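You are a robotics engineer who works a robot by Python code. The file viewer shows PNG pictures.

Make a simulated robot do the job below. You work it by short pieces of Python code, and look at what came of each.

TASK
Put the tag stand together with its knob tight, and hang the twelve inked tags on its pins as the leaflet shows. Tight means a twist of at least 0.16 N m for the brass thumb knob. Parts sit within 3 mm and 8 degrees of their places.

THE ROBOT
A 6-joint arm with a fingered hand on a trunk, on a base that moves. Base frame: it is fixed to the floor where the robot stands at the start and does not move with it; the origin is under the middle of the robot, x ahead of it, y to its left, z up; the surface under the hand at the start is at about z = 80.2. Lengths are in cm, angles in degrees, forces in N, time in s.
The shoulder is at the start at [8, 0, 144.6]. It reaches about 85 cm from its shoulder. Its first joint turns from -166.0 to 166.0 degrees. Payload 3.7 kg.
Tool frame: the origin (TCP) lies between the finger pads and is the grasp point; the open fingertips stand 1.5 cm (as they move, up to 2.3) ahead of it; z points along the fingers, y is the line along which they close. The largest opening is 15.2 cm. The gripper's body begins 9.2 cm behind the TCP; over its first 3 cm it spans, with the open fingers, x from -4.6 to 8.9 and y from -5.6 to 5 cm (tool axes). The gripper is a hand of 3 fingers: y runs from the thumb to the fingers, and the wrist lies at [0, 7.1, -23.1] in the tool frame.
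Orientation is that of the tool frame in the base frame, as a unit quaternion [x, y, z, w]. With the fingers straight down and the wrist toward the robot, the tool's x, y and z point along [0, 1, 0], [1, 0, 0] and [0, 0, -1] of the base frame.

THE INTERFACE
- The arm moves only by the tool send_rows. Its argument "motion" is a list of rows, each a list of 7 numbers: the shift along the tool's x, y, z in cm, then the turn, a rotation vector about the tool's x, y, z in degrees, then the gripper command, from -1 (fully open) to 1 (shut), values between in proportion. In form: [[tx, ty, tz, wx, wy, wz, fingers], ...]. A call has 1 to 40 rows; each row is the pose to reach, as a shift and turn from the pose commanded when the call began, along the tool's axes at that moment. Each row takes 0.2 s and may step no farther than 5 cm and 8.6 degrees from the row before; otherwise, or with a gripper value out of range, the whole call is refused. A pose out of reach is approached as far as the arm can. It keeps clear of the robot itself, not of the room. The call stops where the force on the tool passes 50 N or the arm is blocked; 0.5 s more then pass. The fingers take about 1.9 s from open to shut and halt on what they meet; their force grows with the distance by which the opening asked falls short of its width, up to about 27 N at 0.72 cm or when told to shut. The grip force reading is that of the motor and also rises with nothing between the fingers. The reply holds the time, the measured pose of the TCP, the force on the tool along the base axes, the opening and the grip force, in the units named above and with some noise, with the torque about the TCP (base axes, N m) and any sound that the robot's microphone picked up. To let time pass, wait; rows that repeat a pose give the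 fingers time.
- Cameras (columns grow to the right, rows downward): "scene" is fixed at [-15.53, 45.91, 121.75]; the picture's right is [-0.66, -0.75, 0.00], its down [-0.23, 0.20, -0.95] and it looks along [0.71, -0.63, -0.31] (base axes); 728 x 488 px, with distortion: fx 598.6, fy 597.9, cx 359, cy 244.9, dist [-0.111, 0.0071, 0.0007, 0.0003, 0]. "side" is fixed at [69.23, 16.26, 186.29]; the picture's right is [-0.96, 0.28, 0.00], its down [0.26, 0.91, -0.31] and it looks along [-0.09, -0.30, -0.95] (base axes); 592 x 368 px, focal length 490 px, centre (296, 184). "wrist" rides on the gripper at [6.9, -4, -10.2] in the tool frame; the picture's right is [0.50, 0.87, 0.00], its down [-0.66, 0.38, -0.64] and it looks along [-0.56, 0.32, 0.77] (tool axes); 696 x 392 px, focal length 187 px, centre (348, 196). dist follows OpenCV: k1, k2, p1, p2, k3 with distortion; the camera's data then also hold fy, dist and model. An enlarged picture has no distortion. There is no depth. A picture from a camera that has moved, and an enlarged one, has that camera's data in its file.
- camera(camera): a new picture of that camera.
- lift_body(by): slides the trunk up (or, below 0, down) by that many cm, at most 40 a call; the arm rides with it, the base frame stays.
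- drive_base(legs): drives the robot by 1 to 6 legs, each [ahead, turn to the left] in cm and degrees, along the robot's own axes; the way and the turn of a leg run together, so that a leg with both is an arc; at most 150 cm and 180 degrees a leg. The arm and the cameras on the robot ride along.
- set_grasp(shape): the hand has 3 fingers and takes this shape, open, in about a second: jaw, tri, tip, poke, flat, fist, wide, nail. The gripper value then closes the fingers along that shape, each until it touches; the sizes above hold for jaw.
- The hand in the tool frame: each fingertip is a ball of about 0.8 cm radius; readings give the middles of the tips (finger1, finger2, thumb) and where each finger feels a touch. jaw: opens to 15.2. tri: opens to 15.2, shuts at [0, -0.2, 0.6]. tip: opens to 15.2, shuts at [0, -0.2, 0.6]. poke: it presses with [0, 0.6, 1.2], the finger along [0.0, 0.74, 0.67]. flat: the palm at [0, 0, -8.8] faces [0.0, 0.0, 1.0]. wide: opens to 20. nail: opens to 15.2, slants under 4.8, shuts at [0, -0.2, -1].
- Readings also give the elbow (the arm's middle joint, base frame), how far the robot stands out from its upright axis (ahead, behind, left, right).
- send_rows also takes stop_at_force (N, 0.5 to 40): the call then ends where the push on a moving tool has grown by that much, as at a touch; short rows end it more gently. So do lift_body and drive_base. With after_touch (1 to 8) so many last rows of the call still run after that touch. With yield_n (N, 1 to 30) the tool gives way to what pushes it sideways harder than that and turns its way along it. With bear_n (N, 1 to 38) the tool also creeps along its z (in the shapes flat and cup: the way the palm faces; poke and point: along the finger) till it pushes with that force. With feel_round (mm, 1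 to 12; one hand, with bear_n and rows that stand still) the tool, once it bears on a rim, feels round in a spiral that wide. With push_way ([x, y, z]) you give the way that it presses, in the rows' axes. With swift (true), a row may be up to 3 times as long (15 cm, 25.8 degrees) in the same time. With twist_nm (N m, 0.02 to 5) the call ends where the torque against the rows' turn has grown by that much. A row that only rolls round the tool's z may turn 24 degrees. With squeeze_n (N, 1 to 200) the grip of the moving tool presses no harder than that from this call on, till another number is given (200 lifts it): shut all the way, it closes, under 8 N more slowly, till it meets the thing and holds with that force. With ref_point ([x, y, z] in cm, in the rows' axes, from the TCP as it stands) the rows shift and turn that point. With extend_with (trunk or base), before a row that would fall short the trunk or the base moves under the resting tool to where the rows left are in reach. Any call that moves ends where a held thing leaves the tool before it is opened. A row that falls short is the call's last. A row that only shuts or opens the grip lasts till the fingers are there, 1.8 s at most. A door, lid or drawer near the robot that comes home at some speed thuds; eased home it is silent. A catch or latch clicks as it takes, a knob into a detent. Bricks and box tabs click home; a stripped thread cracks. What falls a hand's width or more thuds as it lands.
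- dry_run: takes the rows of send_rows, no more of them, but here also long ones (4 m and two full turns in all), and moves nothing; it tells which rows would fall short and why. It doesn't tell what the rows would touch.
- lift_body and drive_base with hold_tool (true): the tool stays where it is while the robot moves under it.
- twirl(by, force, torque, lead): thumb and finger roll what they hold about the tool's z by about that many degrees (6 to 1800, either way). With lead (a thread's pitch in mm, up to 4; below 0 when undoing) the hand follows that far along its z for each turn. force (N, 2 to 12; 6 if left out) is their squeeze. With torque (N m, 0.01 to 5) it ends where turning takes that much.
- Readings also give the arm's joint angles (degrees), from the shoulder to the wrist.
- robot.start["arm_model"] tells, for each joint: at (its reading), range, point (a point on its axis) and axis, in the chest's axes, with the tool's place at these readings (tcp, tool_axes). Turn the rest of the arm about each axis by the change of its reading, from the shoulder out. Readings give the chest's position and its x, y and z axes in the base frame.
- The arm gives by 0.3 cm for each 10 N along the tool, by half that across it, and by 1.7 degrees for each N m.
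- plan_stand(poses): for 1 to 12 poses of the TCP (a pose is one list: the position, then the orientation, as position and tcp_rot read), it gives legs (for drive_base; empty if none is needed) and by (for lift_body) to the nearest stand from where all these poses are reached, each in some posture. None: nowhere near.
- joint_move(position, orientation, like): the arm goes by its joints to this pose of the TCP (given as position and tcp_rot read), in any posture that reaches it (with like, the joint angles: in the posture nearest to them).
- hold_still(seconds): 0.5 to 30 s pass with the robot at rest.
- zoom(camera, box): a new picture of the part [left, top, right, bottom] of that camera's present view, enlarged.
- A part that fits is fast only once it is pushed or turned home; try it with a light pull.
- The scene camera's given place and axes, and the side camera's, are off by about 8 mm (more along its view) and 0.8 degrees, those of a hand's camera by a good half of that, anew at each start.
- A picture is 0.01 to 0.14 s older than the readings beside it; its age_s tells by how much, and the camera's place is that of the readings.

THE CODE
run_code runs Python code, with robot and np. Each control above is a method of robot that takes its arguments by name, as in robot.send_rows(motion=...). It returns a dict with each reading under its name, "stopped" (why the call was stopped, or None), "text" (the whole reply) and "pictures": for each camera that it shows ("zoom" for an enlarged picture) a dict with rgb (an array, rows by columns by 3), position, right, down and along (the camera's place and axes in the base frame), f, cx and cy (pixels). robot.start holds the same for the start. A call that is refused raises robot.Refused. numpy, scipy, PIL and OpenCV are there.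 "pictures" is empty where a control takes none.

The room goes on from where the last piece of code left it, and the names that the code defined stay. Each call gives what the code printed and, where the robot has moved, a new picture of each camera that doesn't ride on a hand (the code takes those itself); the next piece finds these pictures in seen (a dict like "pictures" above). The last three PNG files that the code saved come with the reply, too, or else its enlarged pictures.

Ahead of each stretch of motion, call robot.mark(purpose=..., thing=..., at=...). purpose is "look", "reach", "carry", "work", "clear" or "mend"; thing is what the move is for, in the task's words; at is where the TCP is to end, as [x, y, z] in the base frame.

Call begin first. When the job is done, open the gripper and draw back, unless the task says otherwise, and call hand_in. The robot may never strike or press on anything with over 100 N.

Request:
begin()

```text
The code runs in /workdir/runs/start0.
time_s: 0.0
position: [53.33, -6.42, 92.29]
tcp_rot: [0.707, 0.707, -0.001, 0.0]
contact_force: [0.1, -0.6, 0.2]
moment: [-0.04, 0.0, 0.01]
opening: 15.2
grasp_force: 0.1
shape: jaw
fingertips: [[7.27, 4.24, 0.59], [-7.23, 4.22, 0.62], [-0.02, -8.41, 0.56]]
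joint angles: [7.0, 49.9, 0.0, 25.5, -5.0, -115.2, -7.5]
elbow: [36.18, -3.5, 125.23]
trunk travel left (down, up): [-80.6, 3.4]
robot x, y, heading: [0.08, -0.32, -0.1]
stands out: [65.8, 26.8, 30.4, 30.4]
chest position: [-0.09, -0.0, 144.61]
chest axes: [[1.0, 0.0, 0.0], [0.0, 1.0, 0.0], [0.0, 0.0, 1.0]]
at 0 s; pictures: scene, side
```

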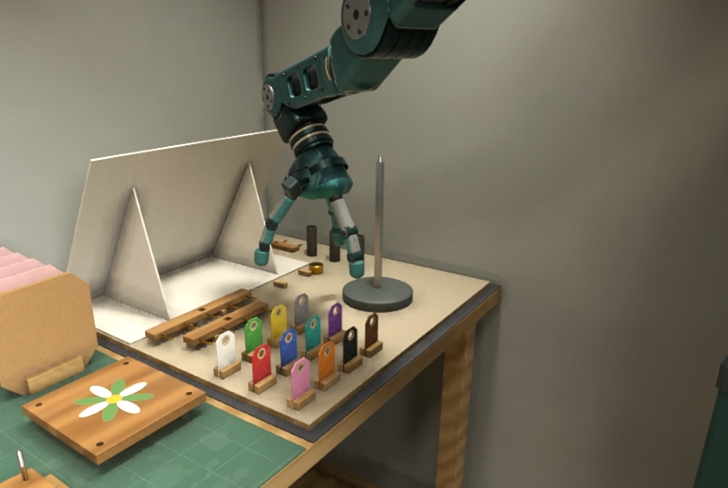

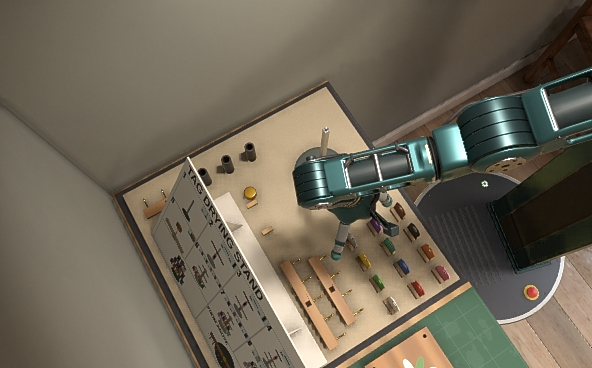

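```python
from PIL import Image
import json
print(robot.start.keys())
print(robot.start['arm_model'])
def save(p,name,scale=1):
    im=Image.fromarray(p['rgb'])
    if scale!=1: im=im.resize((int(im.width*scale),int(im.height*scale)),Image.LANCZOS)
    im.save(name)
w=robot.camera(camera='wrist')
print(w['text'])
p=w['pictures']['wrist']
print({k:v for k,v in p.items() if k!='rgb'})
save(p,'w.png',2)
z=robot.zoom(camera='side',box=[140,150,320,368])
print(z['text'])
p=z['pictures']['zoom'];print({k:v for k,v in p.items() if k!='rgb'},p['rgb'].shape)
save(p,'z1.png')
z=robot.zoom(camera='scene',box=[130,200,430,430])
save(z['pictures']['zoom'],'z2.png')
```

```text
dict_keys(['stopped', 'text', 'time_s', 'position', 'tcp_rot', 'contact_force', 'moment', 'opening', 'grasp_force', 'shape', 'fingertips', 'joint angles', 'elbow', 'trunk travel left (down, up)', 'robot x, y, heading', 'stands out', 'chest position', 'chest axes', 'pictures', 'arm_model'])
{'at': [7.01, 49.92, 0.0, 25.54, -4.97, -115.17, -7.5], 'range': [[-164.0, 164.0], [-66.0, 124.0], [0.0, 0.0], [2.0, 147.0], [-164.0, 164.0], [-115.0, 55.0], [-172.0, 172.0]], 'point': [[7.99, 0.0, 9.83], [7.99, 0.0, 0.01], [15.77, -0.95, -6.59], [36.15, -3.46, -19.28], [43.33, -4.34, -24.78], [60.42, -6.44, -29.25], [55.92, -6.44, -34.61]], 'axis': [[0.0, 0.0, -1.0], [-0.122, -0.9925, 0.0], [0.0, 0.0, 0.0], [-0.122, -0.9925, 0.0], [0.9608, -0.1181, -0.251], [-0.0999, -0.9915, 0.0839], [-0.6428, 0.0, -0.7661]], 'slides': [False, False, False, False, False, False, False], 'tcp': [53.35, -6.44, -52.31], 'tool_axes': [[0.0, 1.0, 0.0], [1.0, 0.0, 0.0], [0.0, 0.0, -1.0]]}
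taken
{'position': array([ 49.4 ,   0.56, 102.41]), 'right': array([8.658e-01, 5.003e-01, 8.000e-04]), 'down': array([ 0.3825, -0.6629,  0.6436]), 'along': array([ 0.3225, -0.557 , -0.7654]), 'f': 187.2, 'cx': 348.0, 'cy': 196.0, 'age_s': 0.029}
1.69 times; it has an f, cx and cy of its own
{'position': array([ 69.23,  16.26, 186.29]), 'right': array([-0.9611,  0.2762,  0.    ]), 'down': array([ 0.2622,  0.9125, -0.3139]), 'along': array([-0.0867, -0.3017, -0.9495]), 'f': 826.5, 'cx': 407.4, 'cy': 57.4, 'age_s': 0.066} (368, 592, 3)
at 0 s; pictures: w.png, z1.png, z2.png
```

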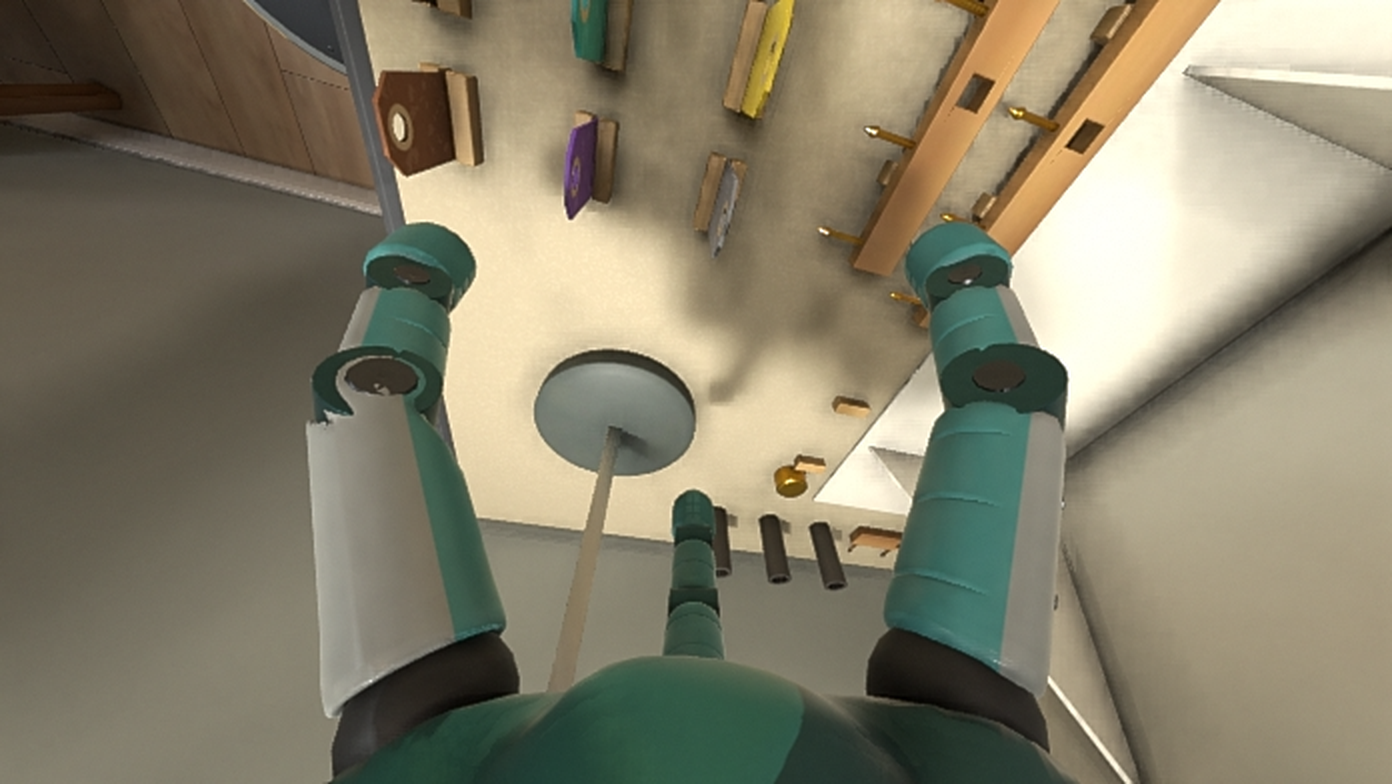

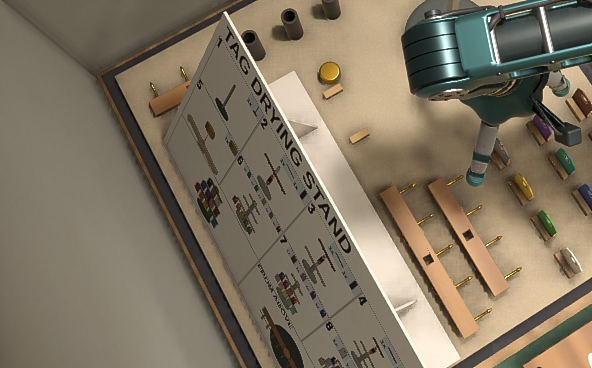

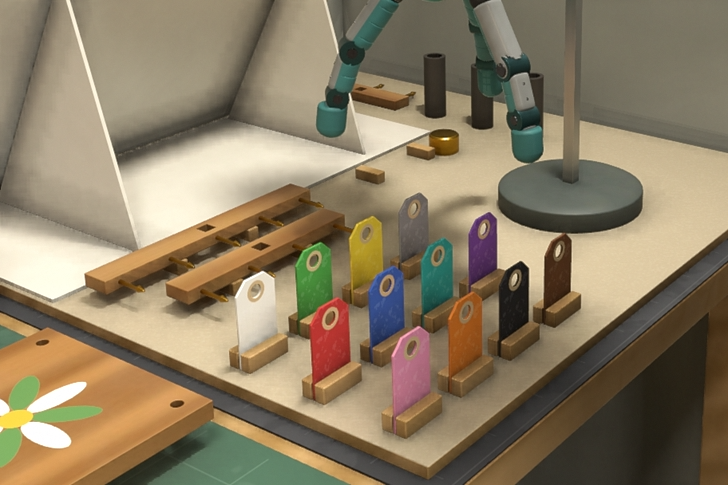

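```python
import cv2
def zoom(cam,box):
    return robot.zoom(camera=cam,box=box)['pictures']['zoom']
def ray(p,u,v):
    d=p['right']*(u-p['cx'])/p['f']+p['down']*(v-p['cy'])/p.get('fy',p['f'])+p['along']
    return d/np.linalg.norm(d)
def onz(p,u,v,z):
    d=ray(p,u,v); return p['position']+d*(z-p['position'][2])/d[2]
def proj(p,X):
    X=np.asarray(X,float)-p['position']
    z=X@p['along']
    return np.stack([p['cx']+p['f']*(X@p['right'])/z,p['cy']+p.get('fy',p['f'])*(X@p['down'])/z],-1)
def mosaic(cam,box,s=6,W=592,H=368):
    # stitch zooms into one picture at scale s
    l,t,r,b=box
    w=W/s;h=H/s
    out=np.zeros((int((b-t)*s),int((r-l)*s),3),np.uint8)
    base=robot.camera(camera=cam)['pictures'][cam]
    P=dict(base);P['f']=base['f']*s;P['cx']=(base['cx']-l)*s;P['cy']=(base['cy']-t)*s
    P.pop('fy',None);P.pop('dist',None)
    y=t
    while y<b:
        x=l
        while x<r:
            x0=min(x,W-w);y0=min(y,H-h)
            z=zoom(cam,[int(x0),int(y0),int(x0+w),int(y0+h)])
            k=P['f']/z['f']
            M=np.array([[k,0,P['cx']-k*z['cx']],[0,k,P['cy']-k*z['cy']]])
            im=cv2.warpAffine(z['rgb'],M,(out.shape[1],out.shape[0]),flags=cv2.INTER_CUBIC)
            m=cv2.warpAffine(np.ones(z['rgb'].shape[:2],np.uint8),M,(out.shape[1],out.shape[0]),flags=cv2.INTER_NEAREST)
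            m=cv2.erode(m,np.ones((5,5),np.uint8))
            out[m>0]=im[m>0]
            x+=w-4
        y+=h-4
    P['rgb']=out
    return P
L=mosaic('side',[140,150,320,368])
save(L,'L.png')
```

```text
at 0 s; pictures: L.png
```

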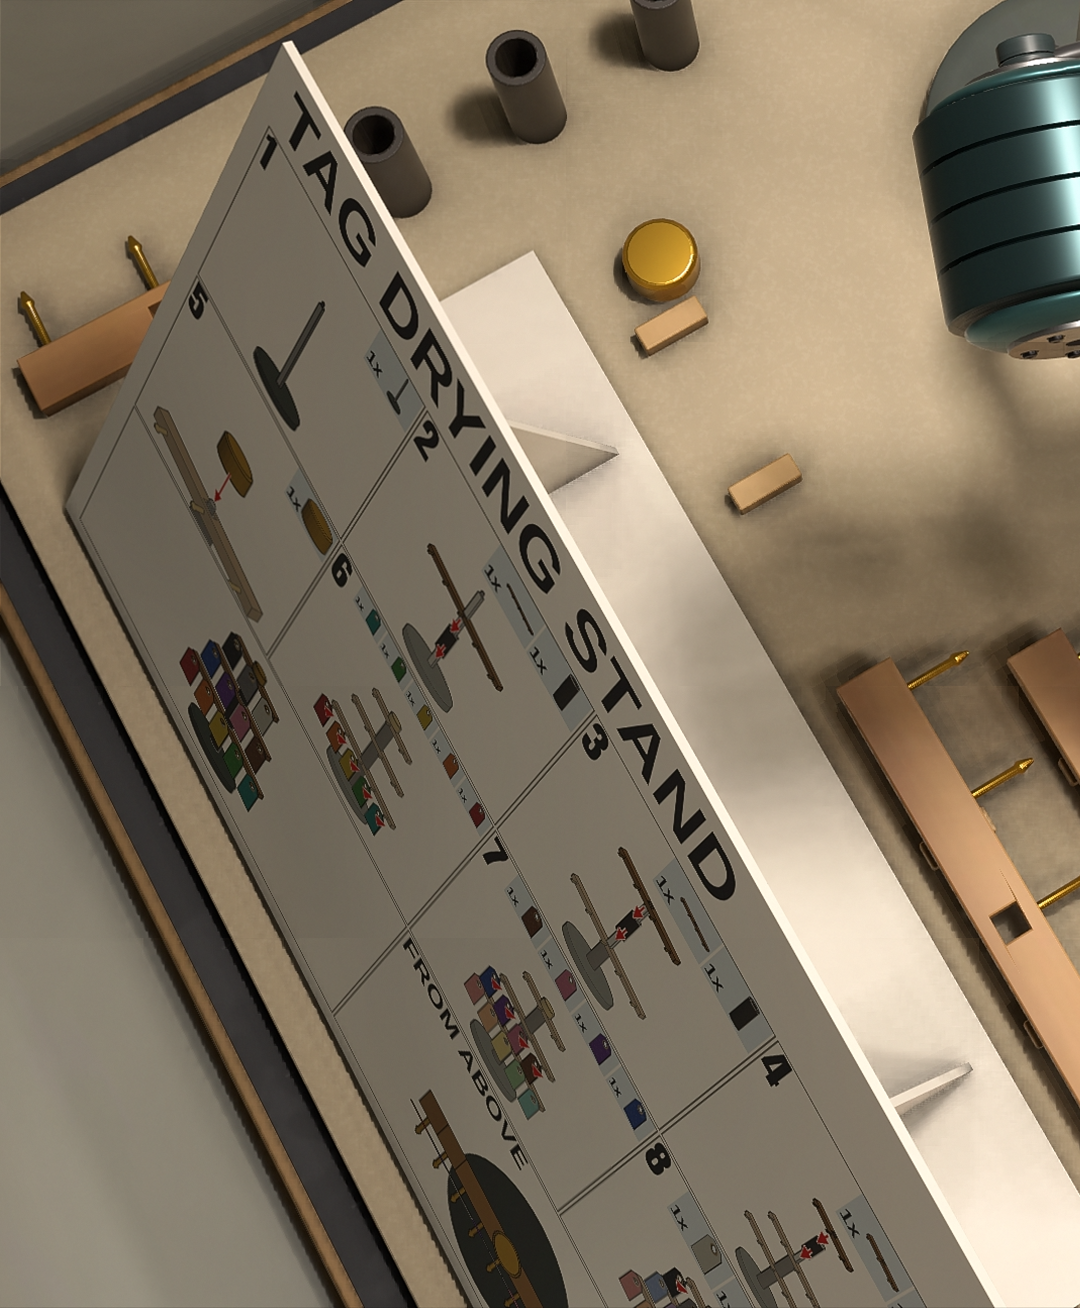

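```python
src=np.float32([[270,128],[427,412],[592,722],[775,1042],[200,277],[340,541],[496,828],[660,1130],[137,407],[268,655],[408,928],[558,1212]])
cw,ch=500,420
dst=np.float32([[i*cw+20,j*ch+120] for j in range(3) for i in range(4)])
Hm,_=cv2.findHomography(src,dst)
R=cv2.warpPerspective(L['rgb'],Hm,(2040,1420),flags=cv2.INTER_CUBIC)
R2=np.clip(R.astype(float)*1.9,0,255).astype(np.uint8)
Image.fromarray(R2).save('R.png')
Image.fromarray(R2[520:1400,0:1050]).resize((1575,1320),Image.LANCZOS).save('R1.png')
Image.fromarray(R2[520:1400,1000:2040]).resize((1560,1320),Image.LANCZOS).save('R2.png')
```

```text
at 0 s; pictures: R1.png, R2.png
```

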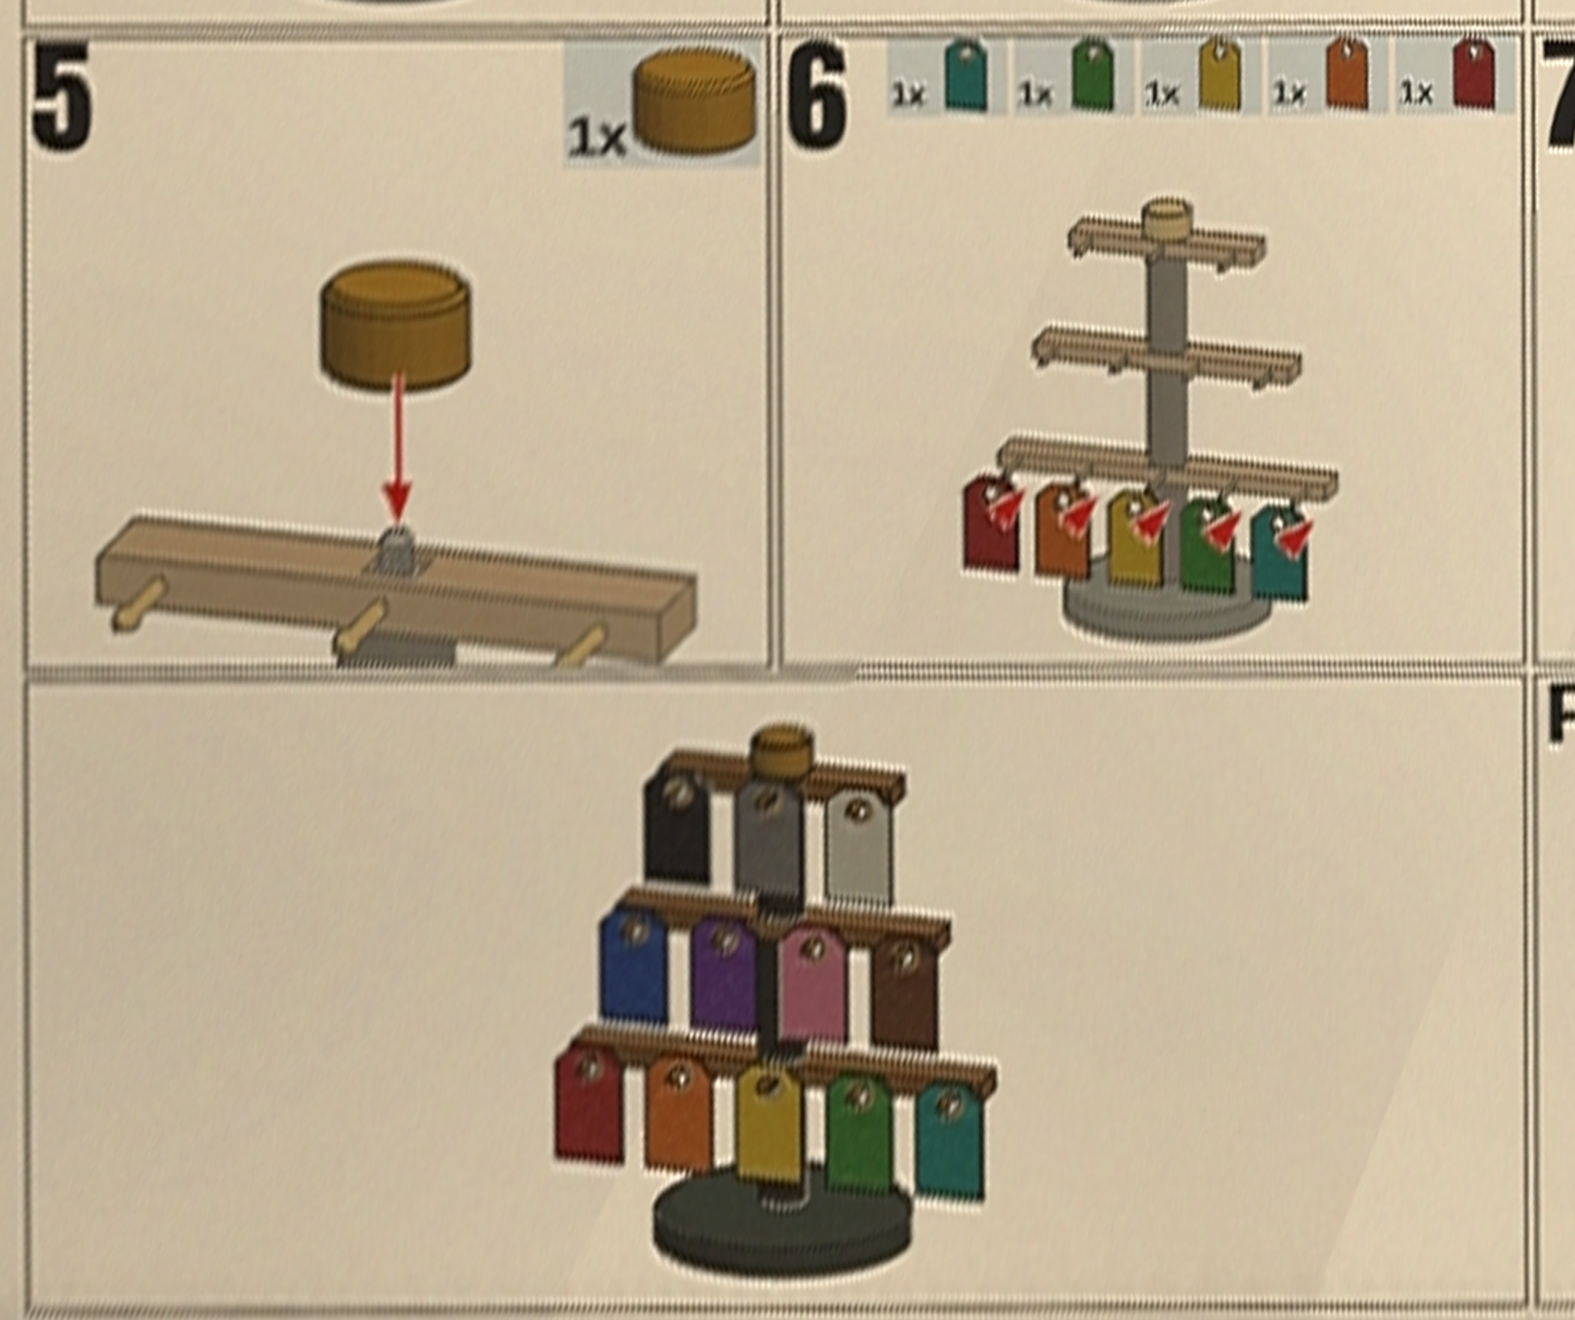

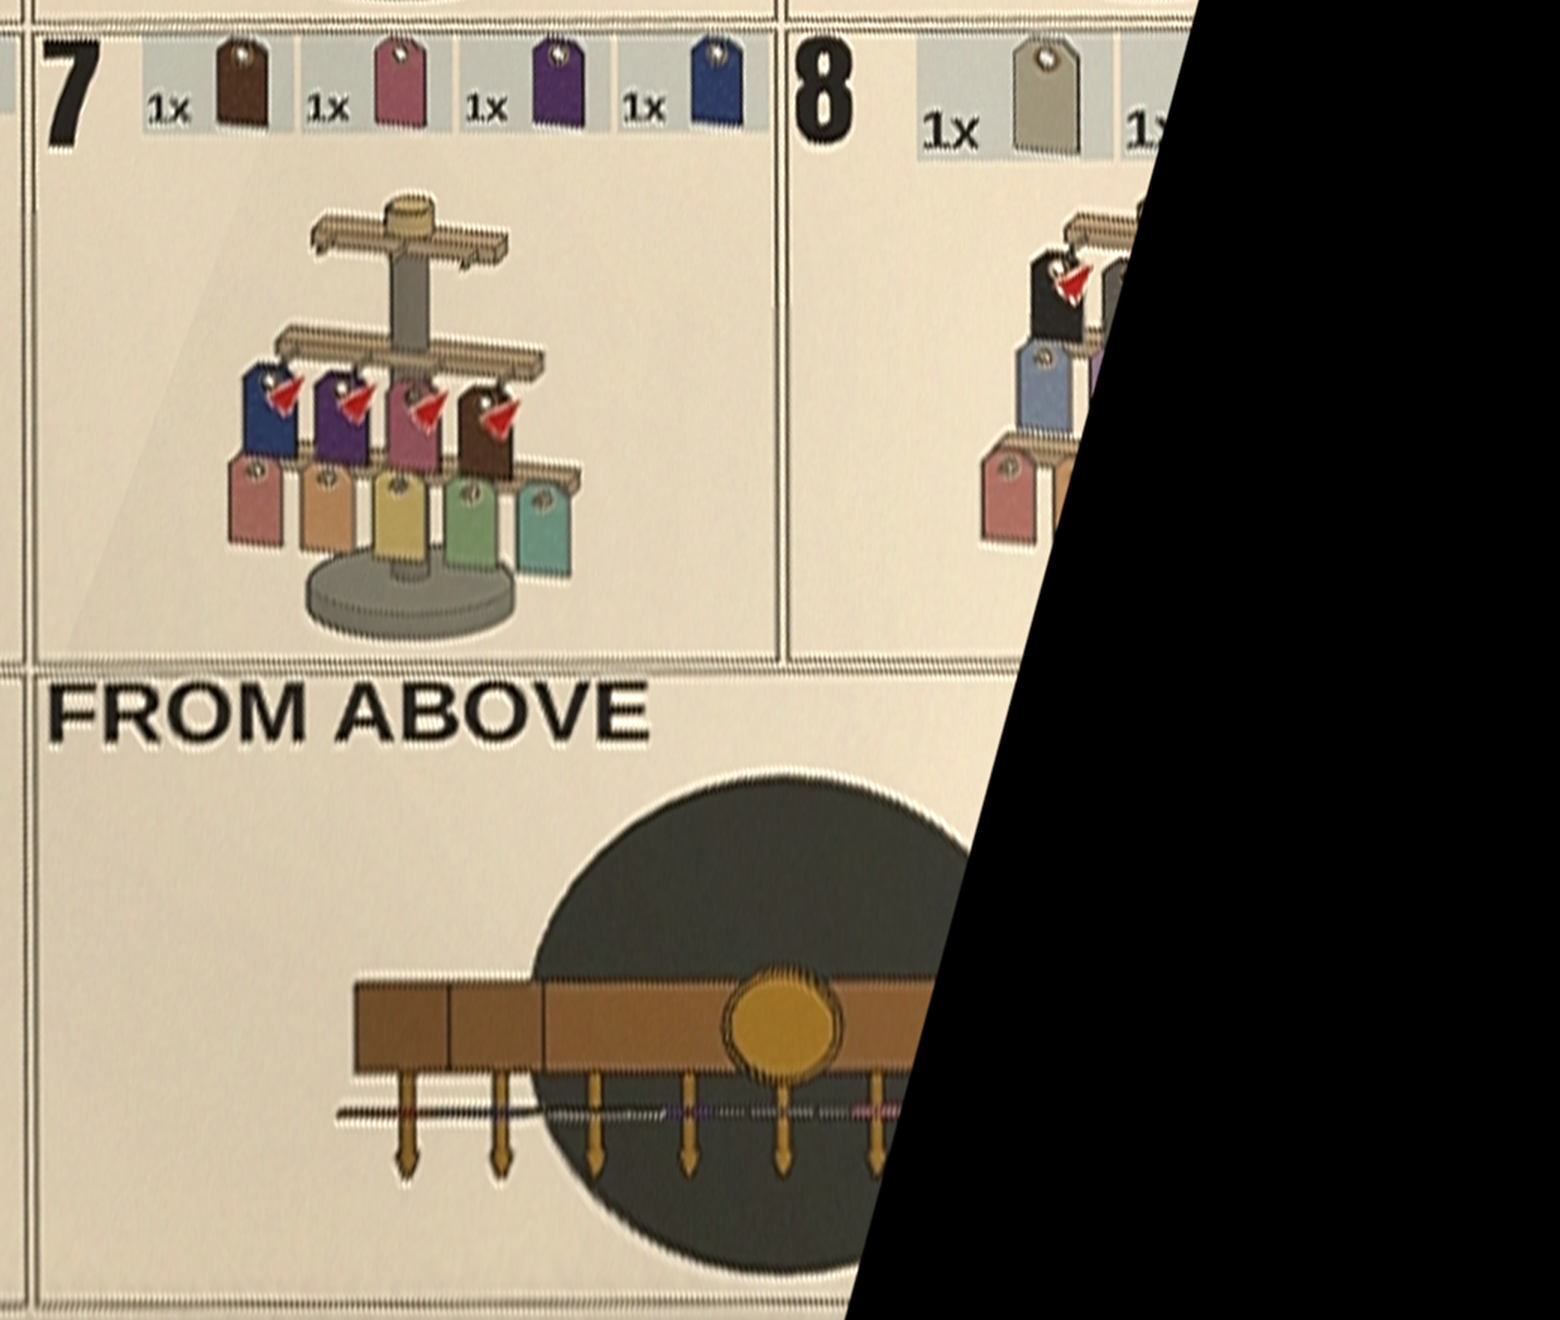

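```python
Image.fromarray(R2[0:560,0:1050]).resize((1680,896),Image.LANCZOS).save('R1.png')
Image.fromarray(R2[0:560,1000:2040]).resize((1664,896),Image.LANCZOS).save('R2.png')
```

```text
at 0 s; pictures: R1.png, R2.png
```

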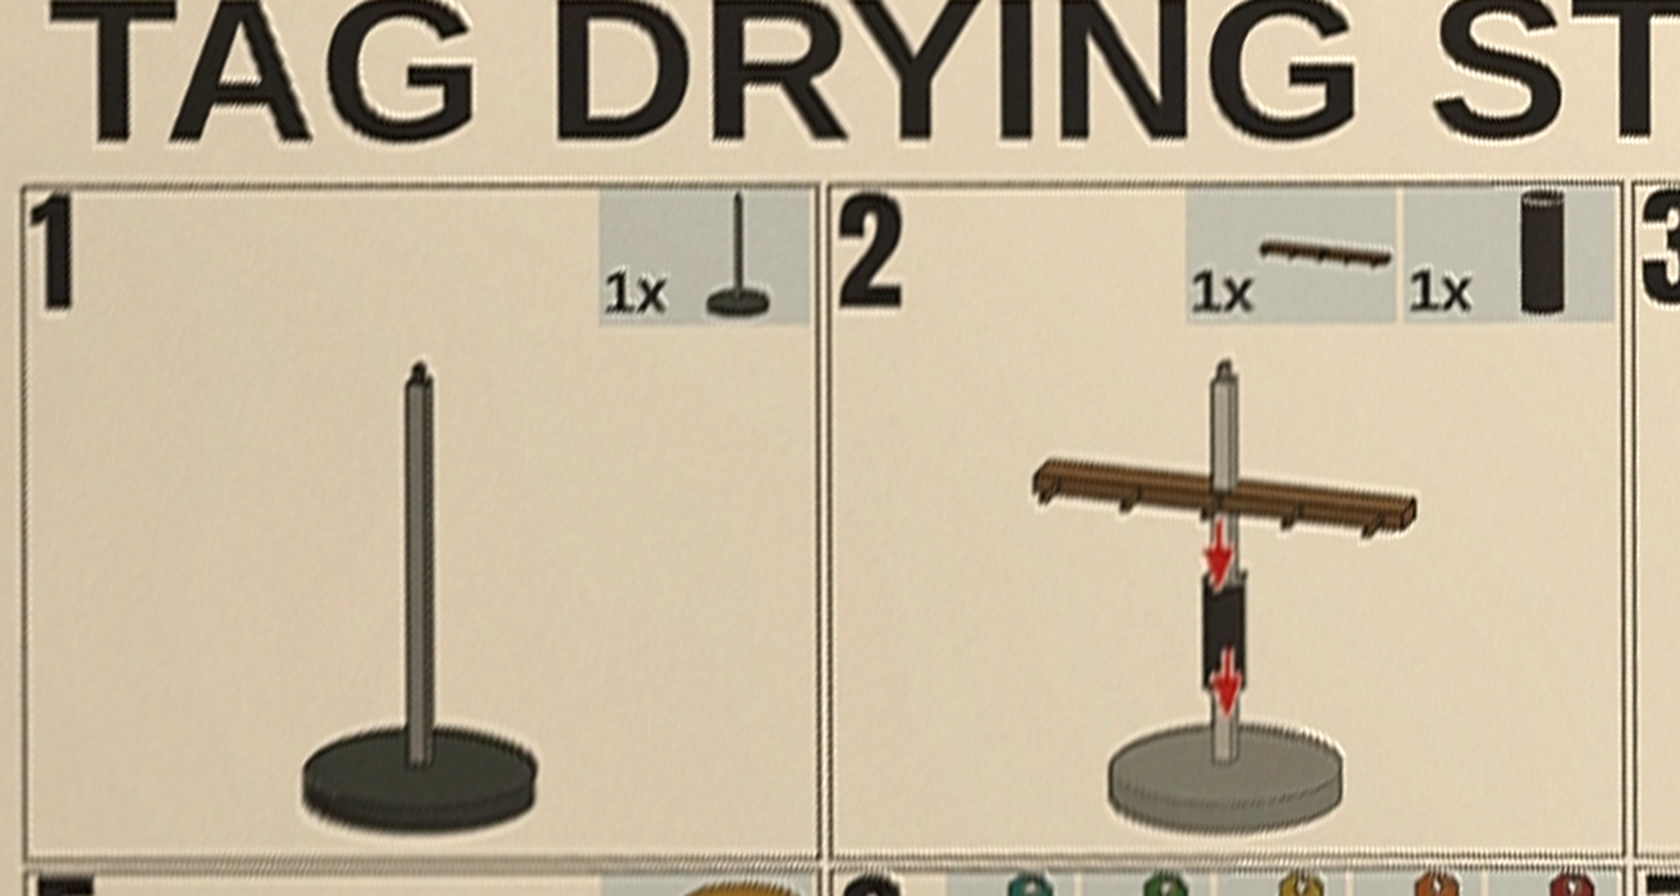

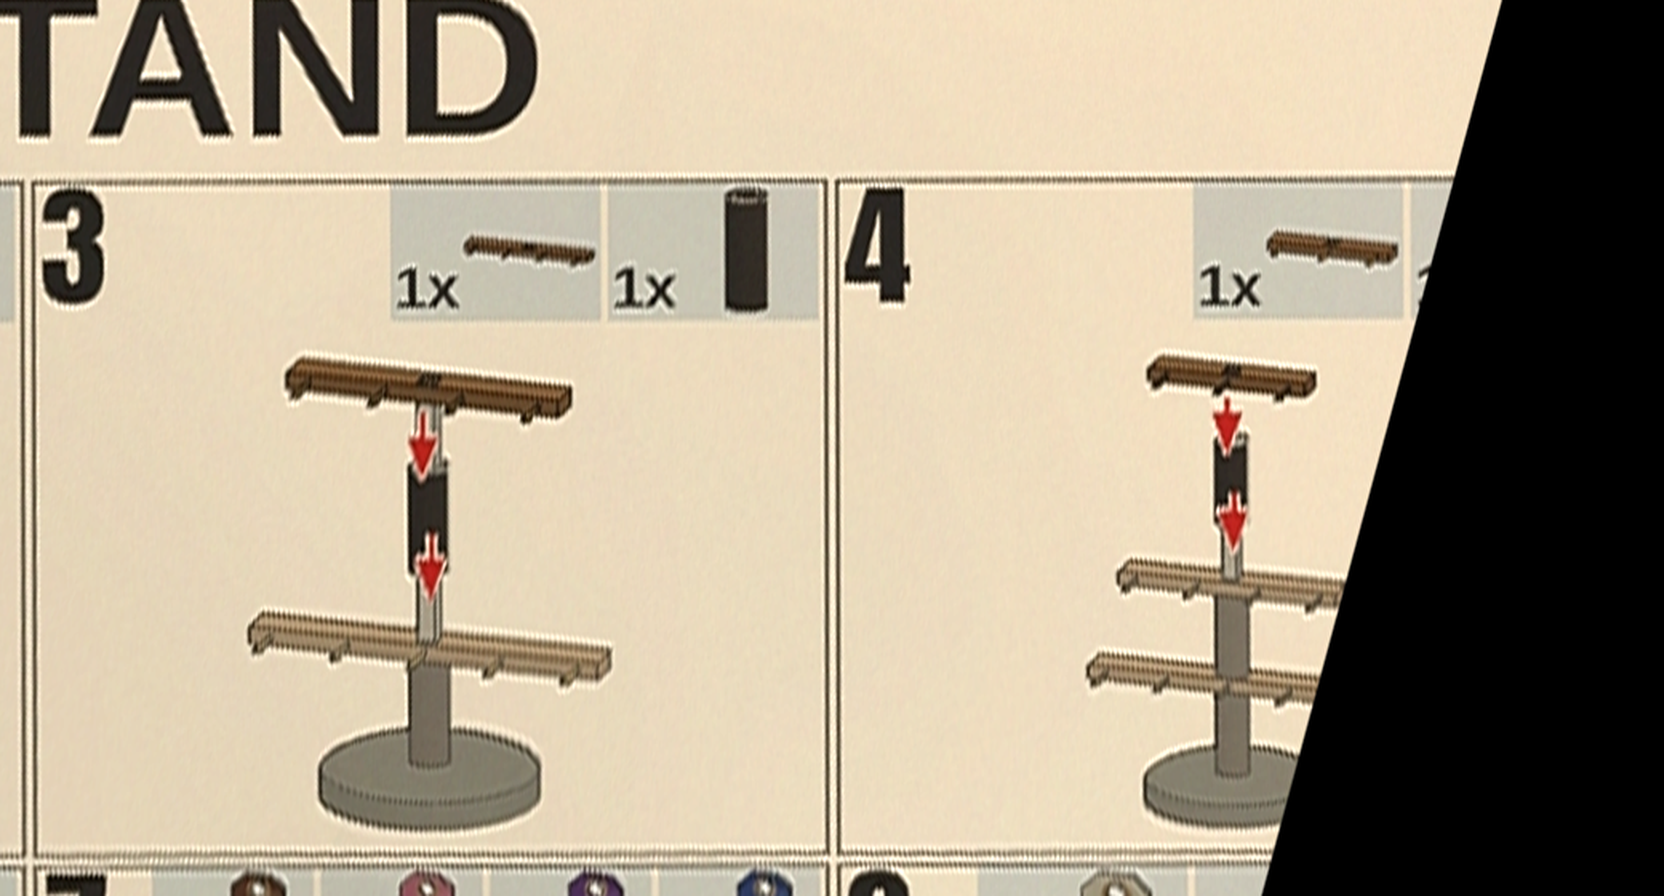

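```python
S0=mosaic('side',[110,80,480,368])
Image.fromarray(S0['rgb']).save('S0.png')
print(S0['rgb'].shape)
Image.fromarray(S0['rgb'][200:1000,0:1500]).save('a.png')
Image.fromarray(S0['rgb'][700:1728,900:2220]).save('b.png')
```

```text
(1728, 2220, 3)
at 0 s; pictures: a.png, b.png
```

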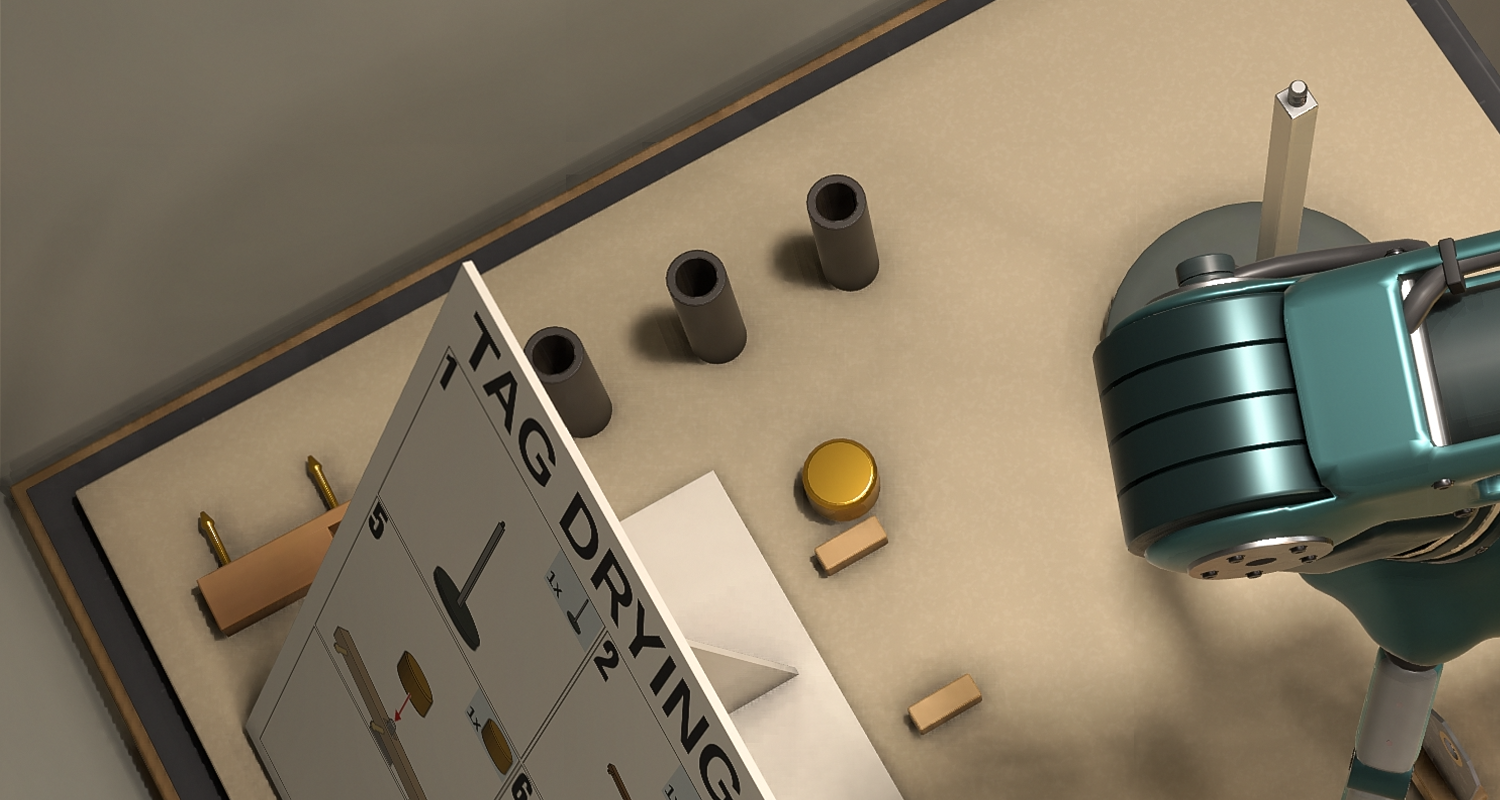

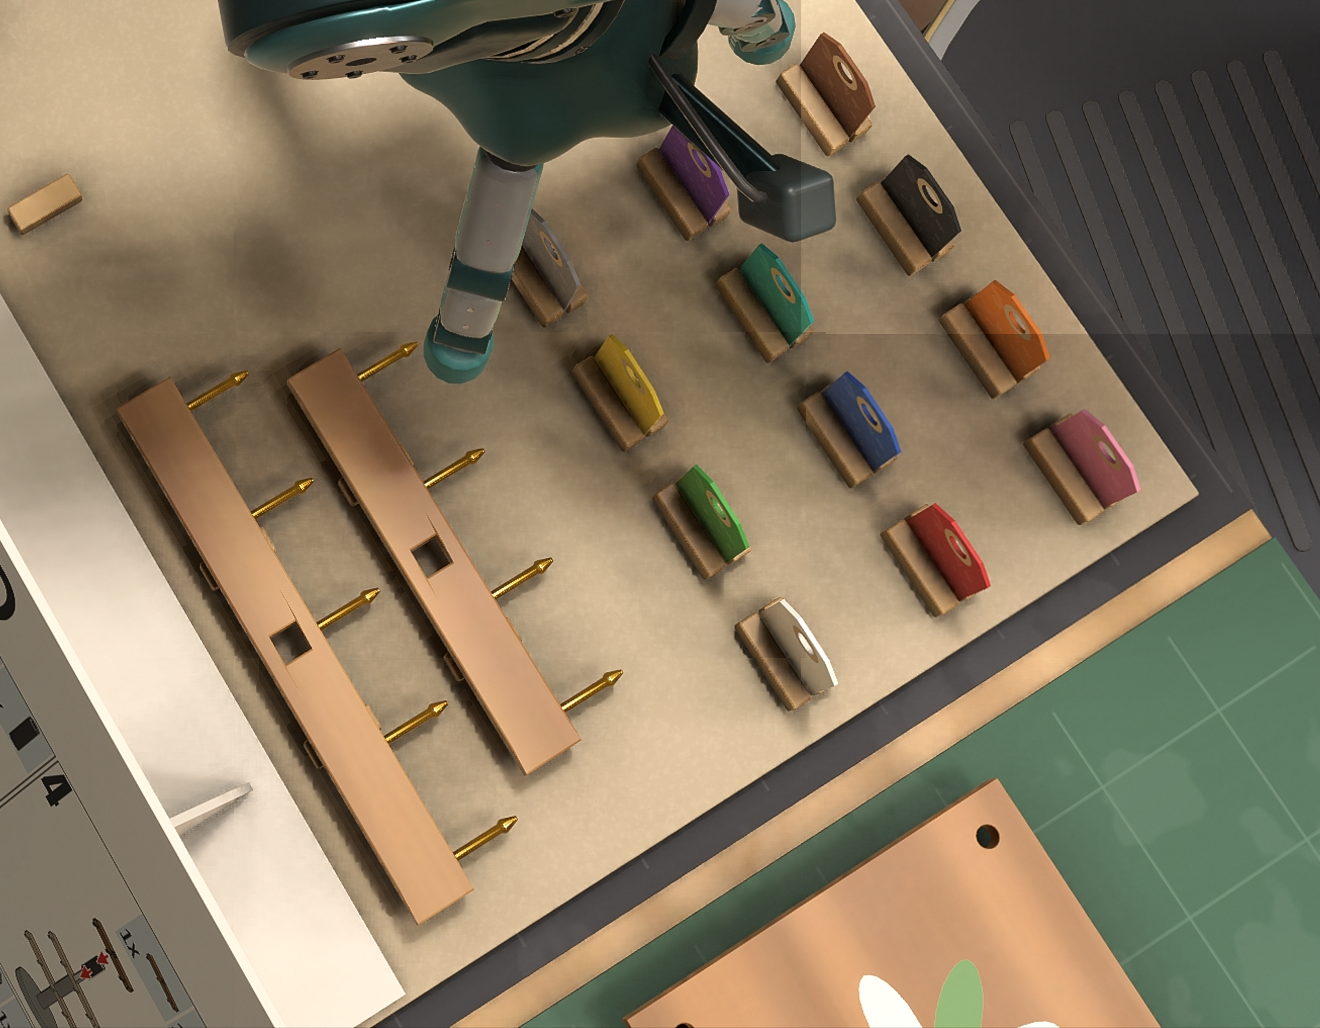

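```python
def mosaic(cam,box,s=6):
    base=robot.camera(camera=cam)['pictures'][cam]
    H,W=base['rgb'].shape[:2]
    l,t,r,b=box
    w=W/s;h=H/s
    out=np.zeros((int((b-t)*s),int((r-l)*s),3),np.uint8)
    P=dict(base);P['f']=base['f']*s;P['cx']=(base['cx']-l)*s;P['cy']=(base['cy']-t)*s
    for k in ('fy','dist','model'):P.pop(k,None)
    y=t
    while True:
        x=l
        while True:
            x0=min(x,W-w);y0=min(y,H-h)
            z=zoom(cam,[int(x0),int(y0),int(x0+w),int(y0+h)])
            k=P['f']/z['f']
            M=np.array([[k,0,P['cx']-k*z['cx']],[0,k,P['cy']-k*z['cy']]])
            im=cv2.warpAffine(z['rgb'],M,(out.shape[1],out.shape[0]),flags=cv2.INTER_CUBIC)
            m=cv2.warpAffine(np.ones(z['rgb'].shape[:2],np.uint8),M,(out.shape[1],out.shape[0]),flags=cv2.INTER_NEAREST)
            m=cv2.erode(m,np.ones((5,5),np.uint8))
            out[m>0]=im[m>0]
            if x+w>=r+2 or x0<x: break
            x+=w-8
        if y+h>=b+2 or y0<y: break
        y+=h-8
    P['rgb']=out
    return P
z=robot.zoom(camera='scene',box=[240,200,361,281]);print(z['text']);p=z['pictures']['zoom'];print({k:v for k,v in p.items() if k!='rgb'})
z=robot.zoom(camera='scene',box=[340,300,461,381]);p=z['pictures']['zoom'];print({k:v for k,v in p.items() if k!='rgb'})
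C0=mosaic('scene',[130,140,510,440])
Image.fromarray(C0['rgb'][0:1100,600:1900]).save('a.png')
Image.fromarray(C0['rgb'][800:1800,0:1600]).save('b.png')
```

```text
5.96 times; it has an f, cx and cy of its own
{'position': array([-15.53,  45.91, 121.75]), 'right': array([-0.6609, -0.7505,  0.    ]), 'down': array([-0.2296,  0.2022, -0.9521]), 'along': array([ 0.7145, -0.6292, -0.3059]), 'f': 3565.1, 'cx': 714.1, 'cy': 269.1, 'age_s': 0.091}
{'position': array([-15.53,  45.91, 121.75]), 'right': array([-0.6609, -0.7505,  0.    ]), 'down': array([-0.2296,  0.2022, -0.9521]), 'along': array([ 0.7145, -0.6292, -0.3059]), 'f': 3531.0, 'cx': 116.8, 'cy': -325.5, 'age_s': 0.091}
at 0 s; pictures: a.png, b.png
```

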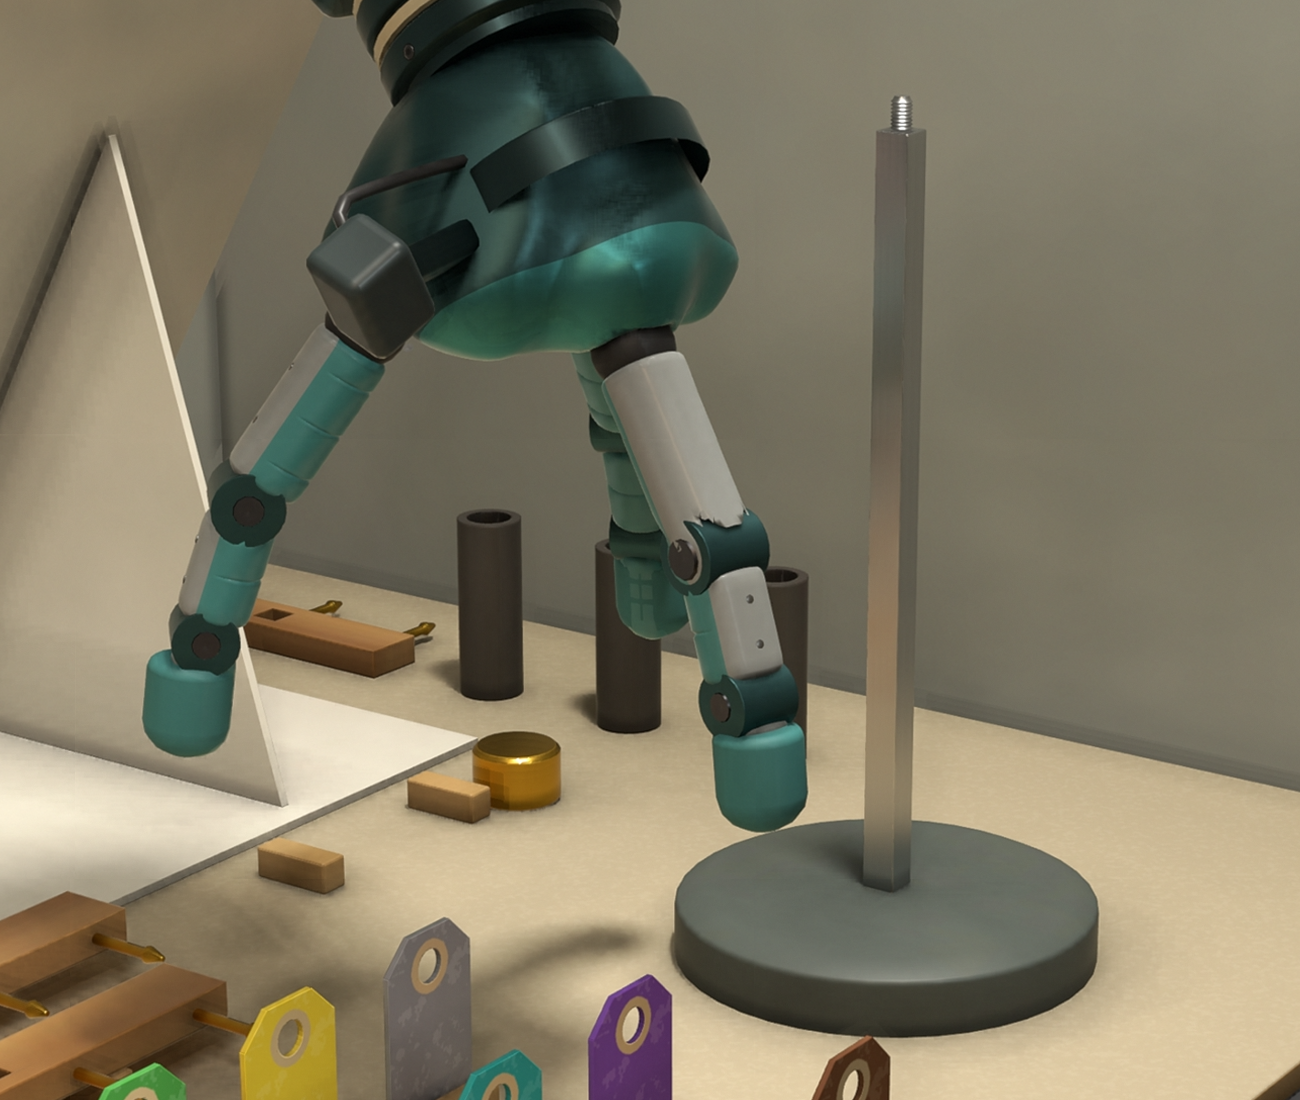

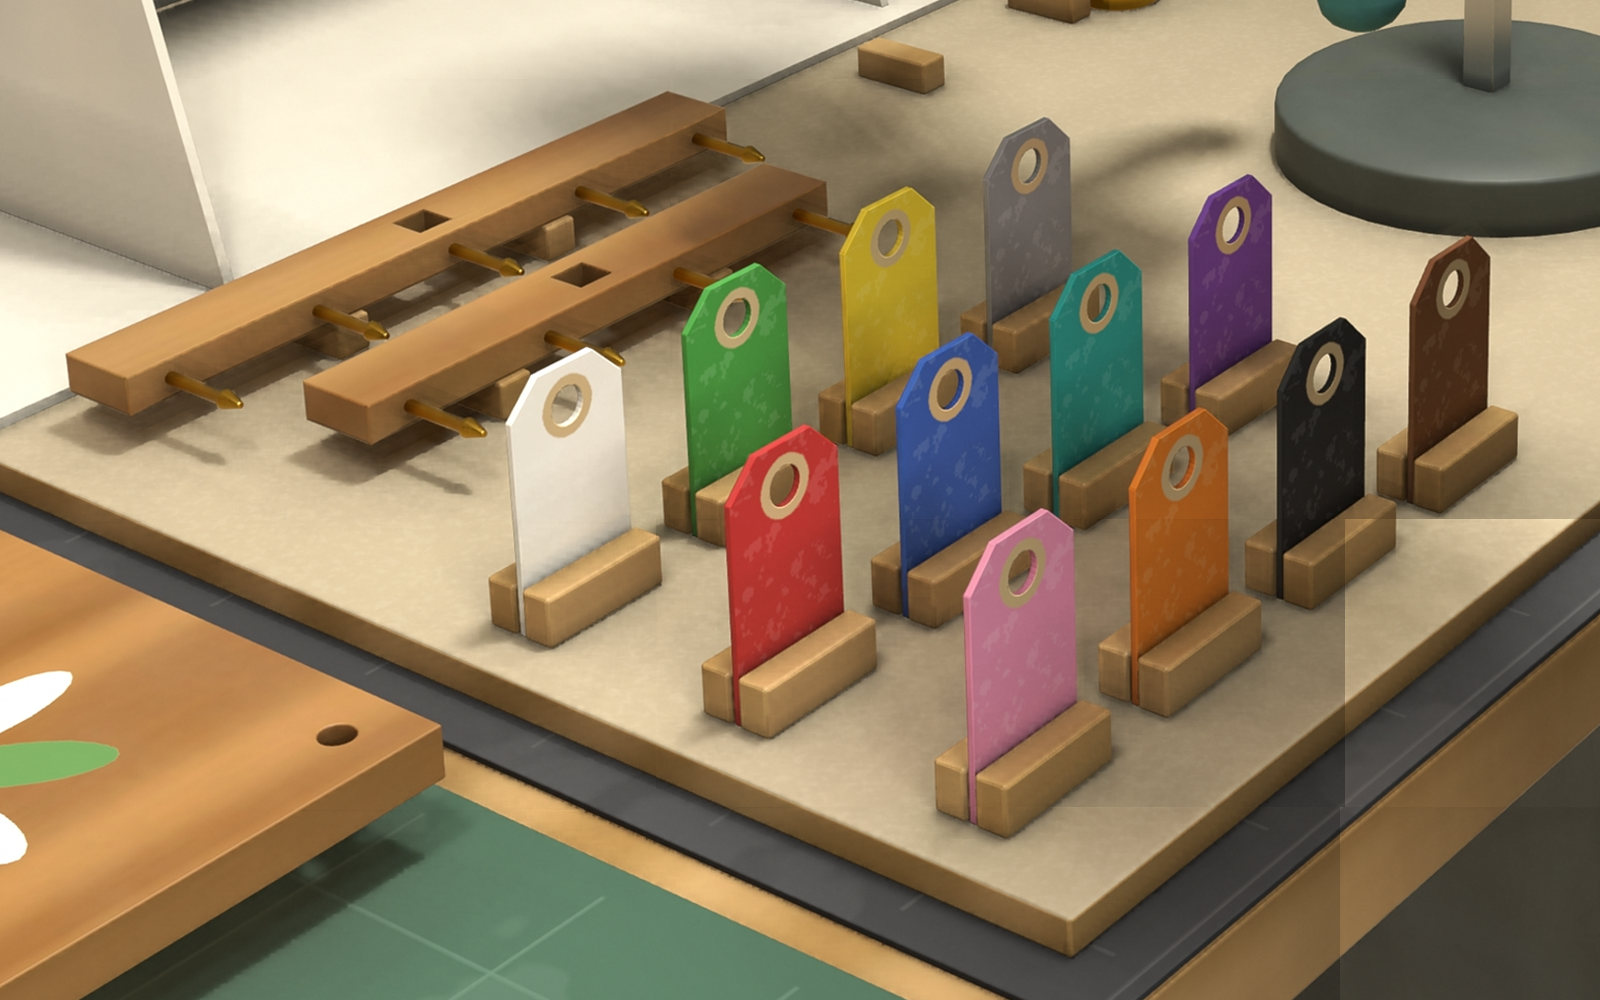

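```python
W0=mosaic('wrist',[160,0,640,392],s=4)
print(W0['rgb'].shape)
Image.fromarray(W0['rgb'][0:800,0:1920]).save('a.png')
Image.fromarray(W0['rgb'][600:1568,300:1500]).save('b.png')
st0=robot.start
```

```text
(1568, 1920, 3)
at 0 s; pictures: a.png, b.png
```

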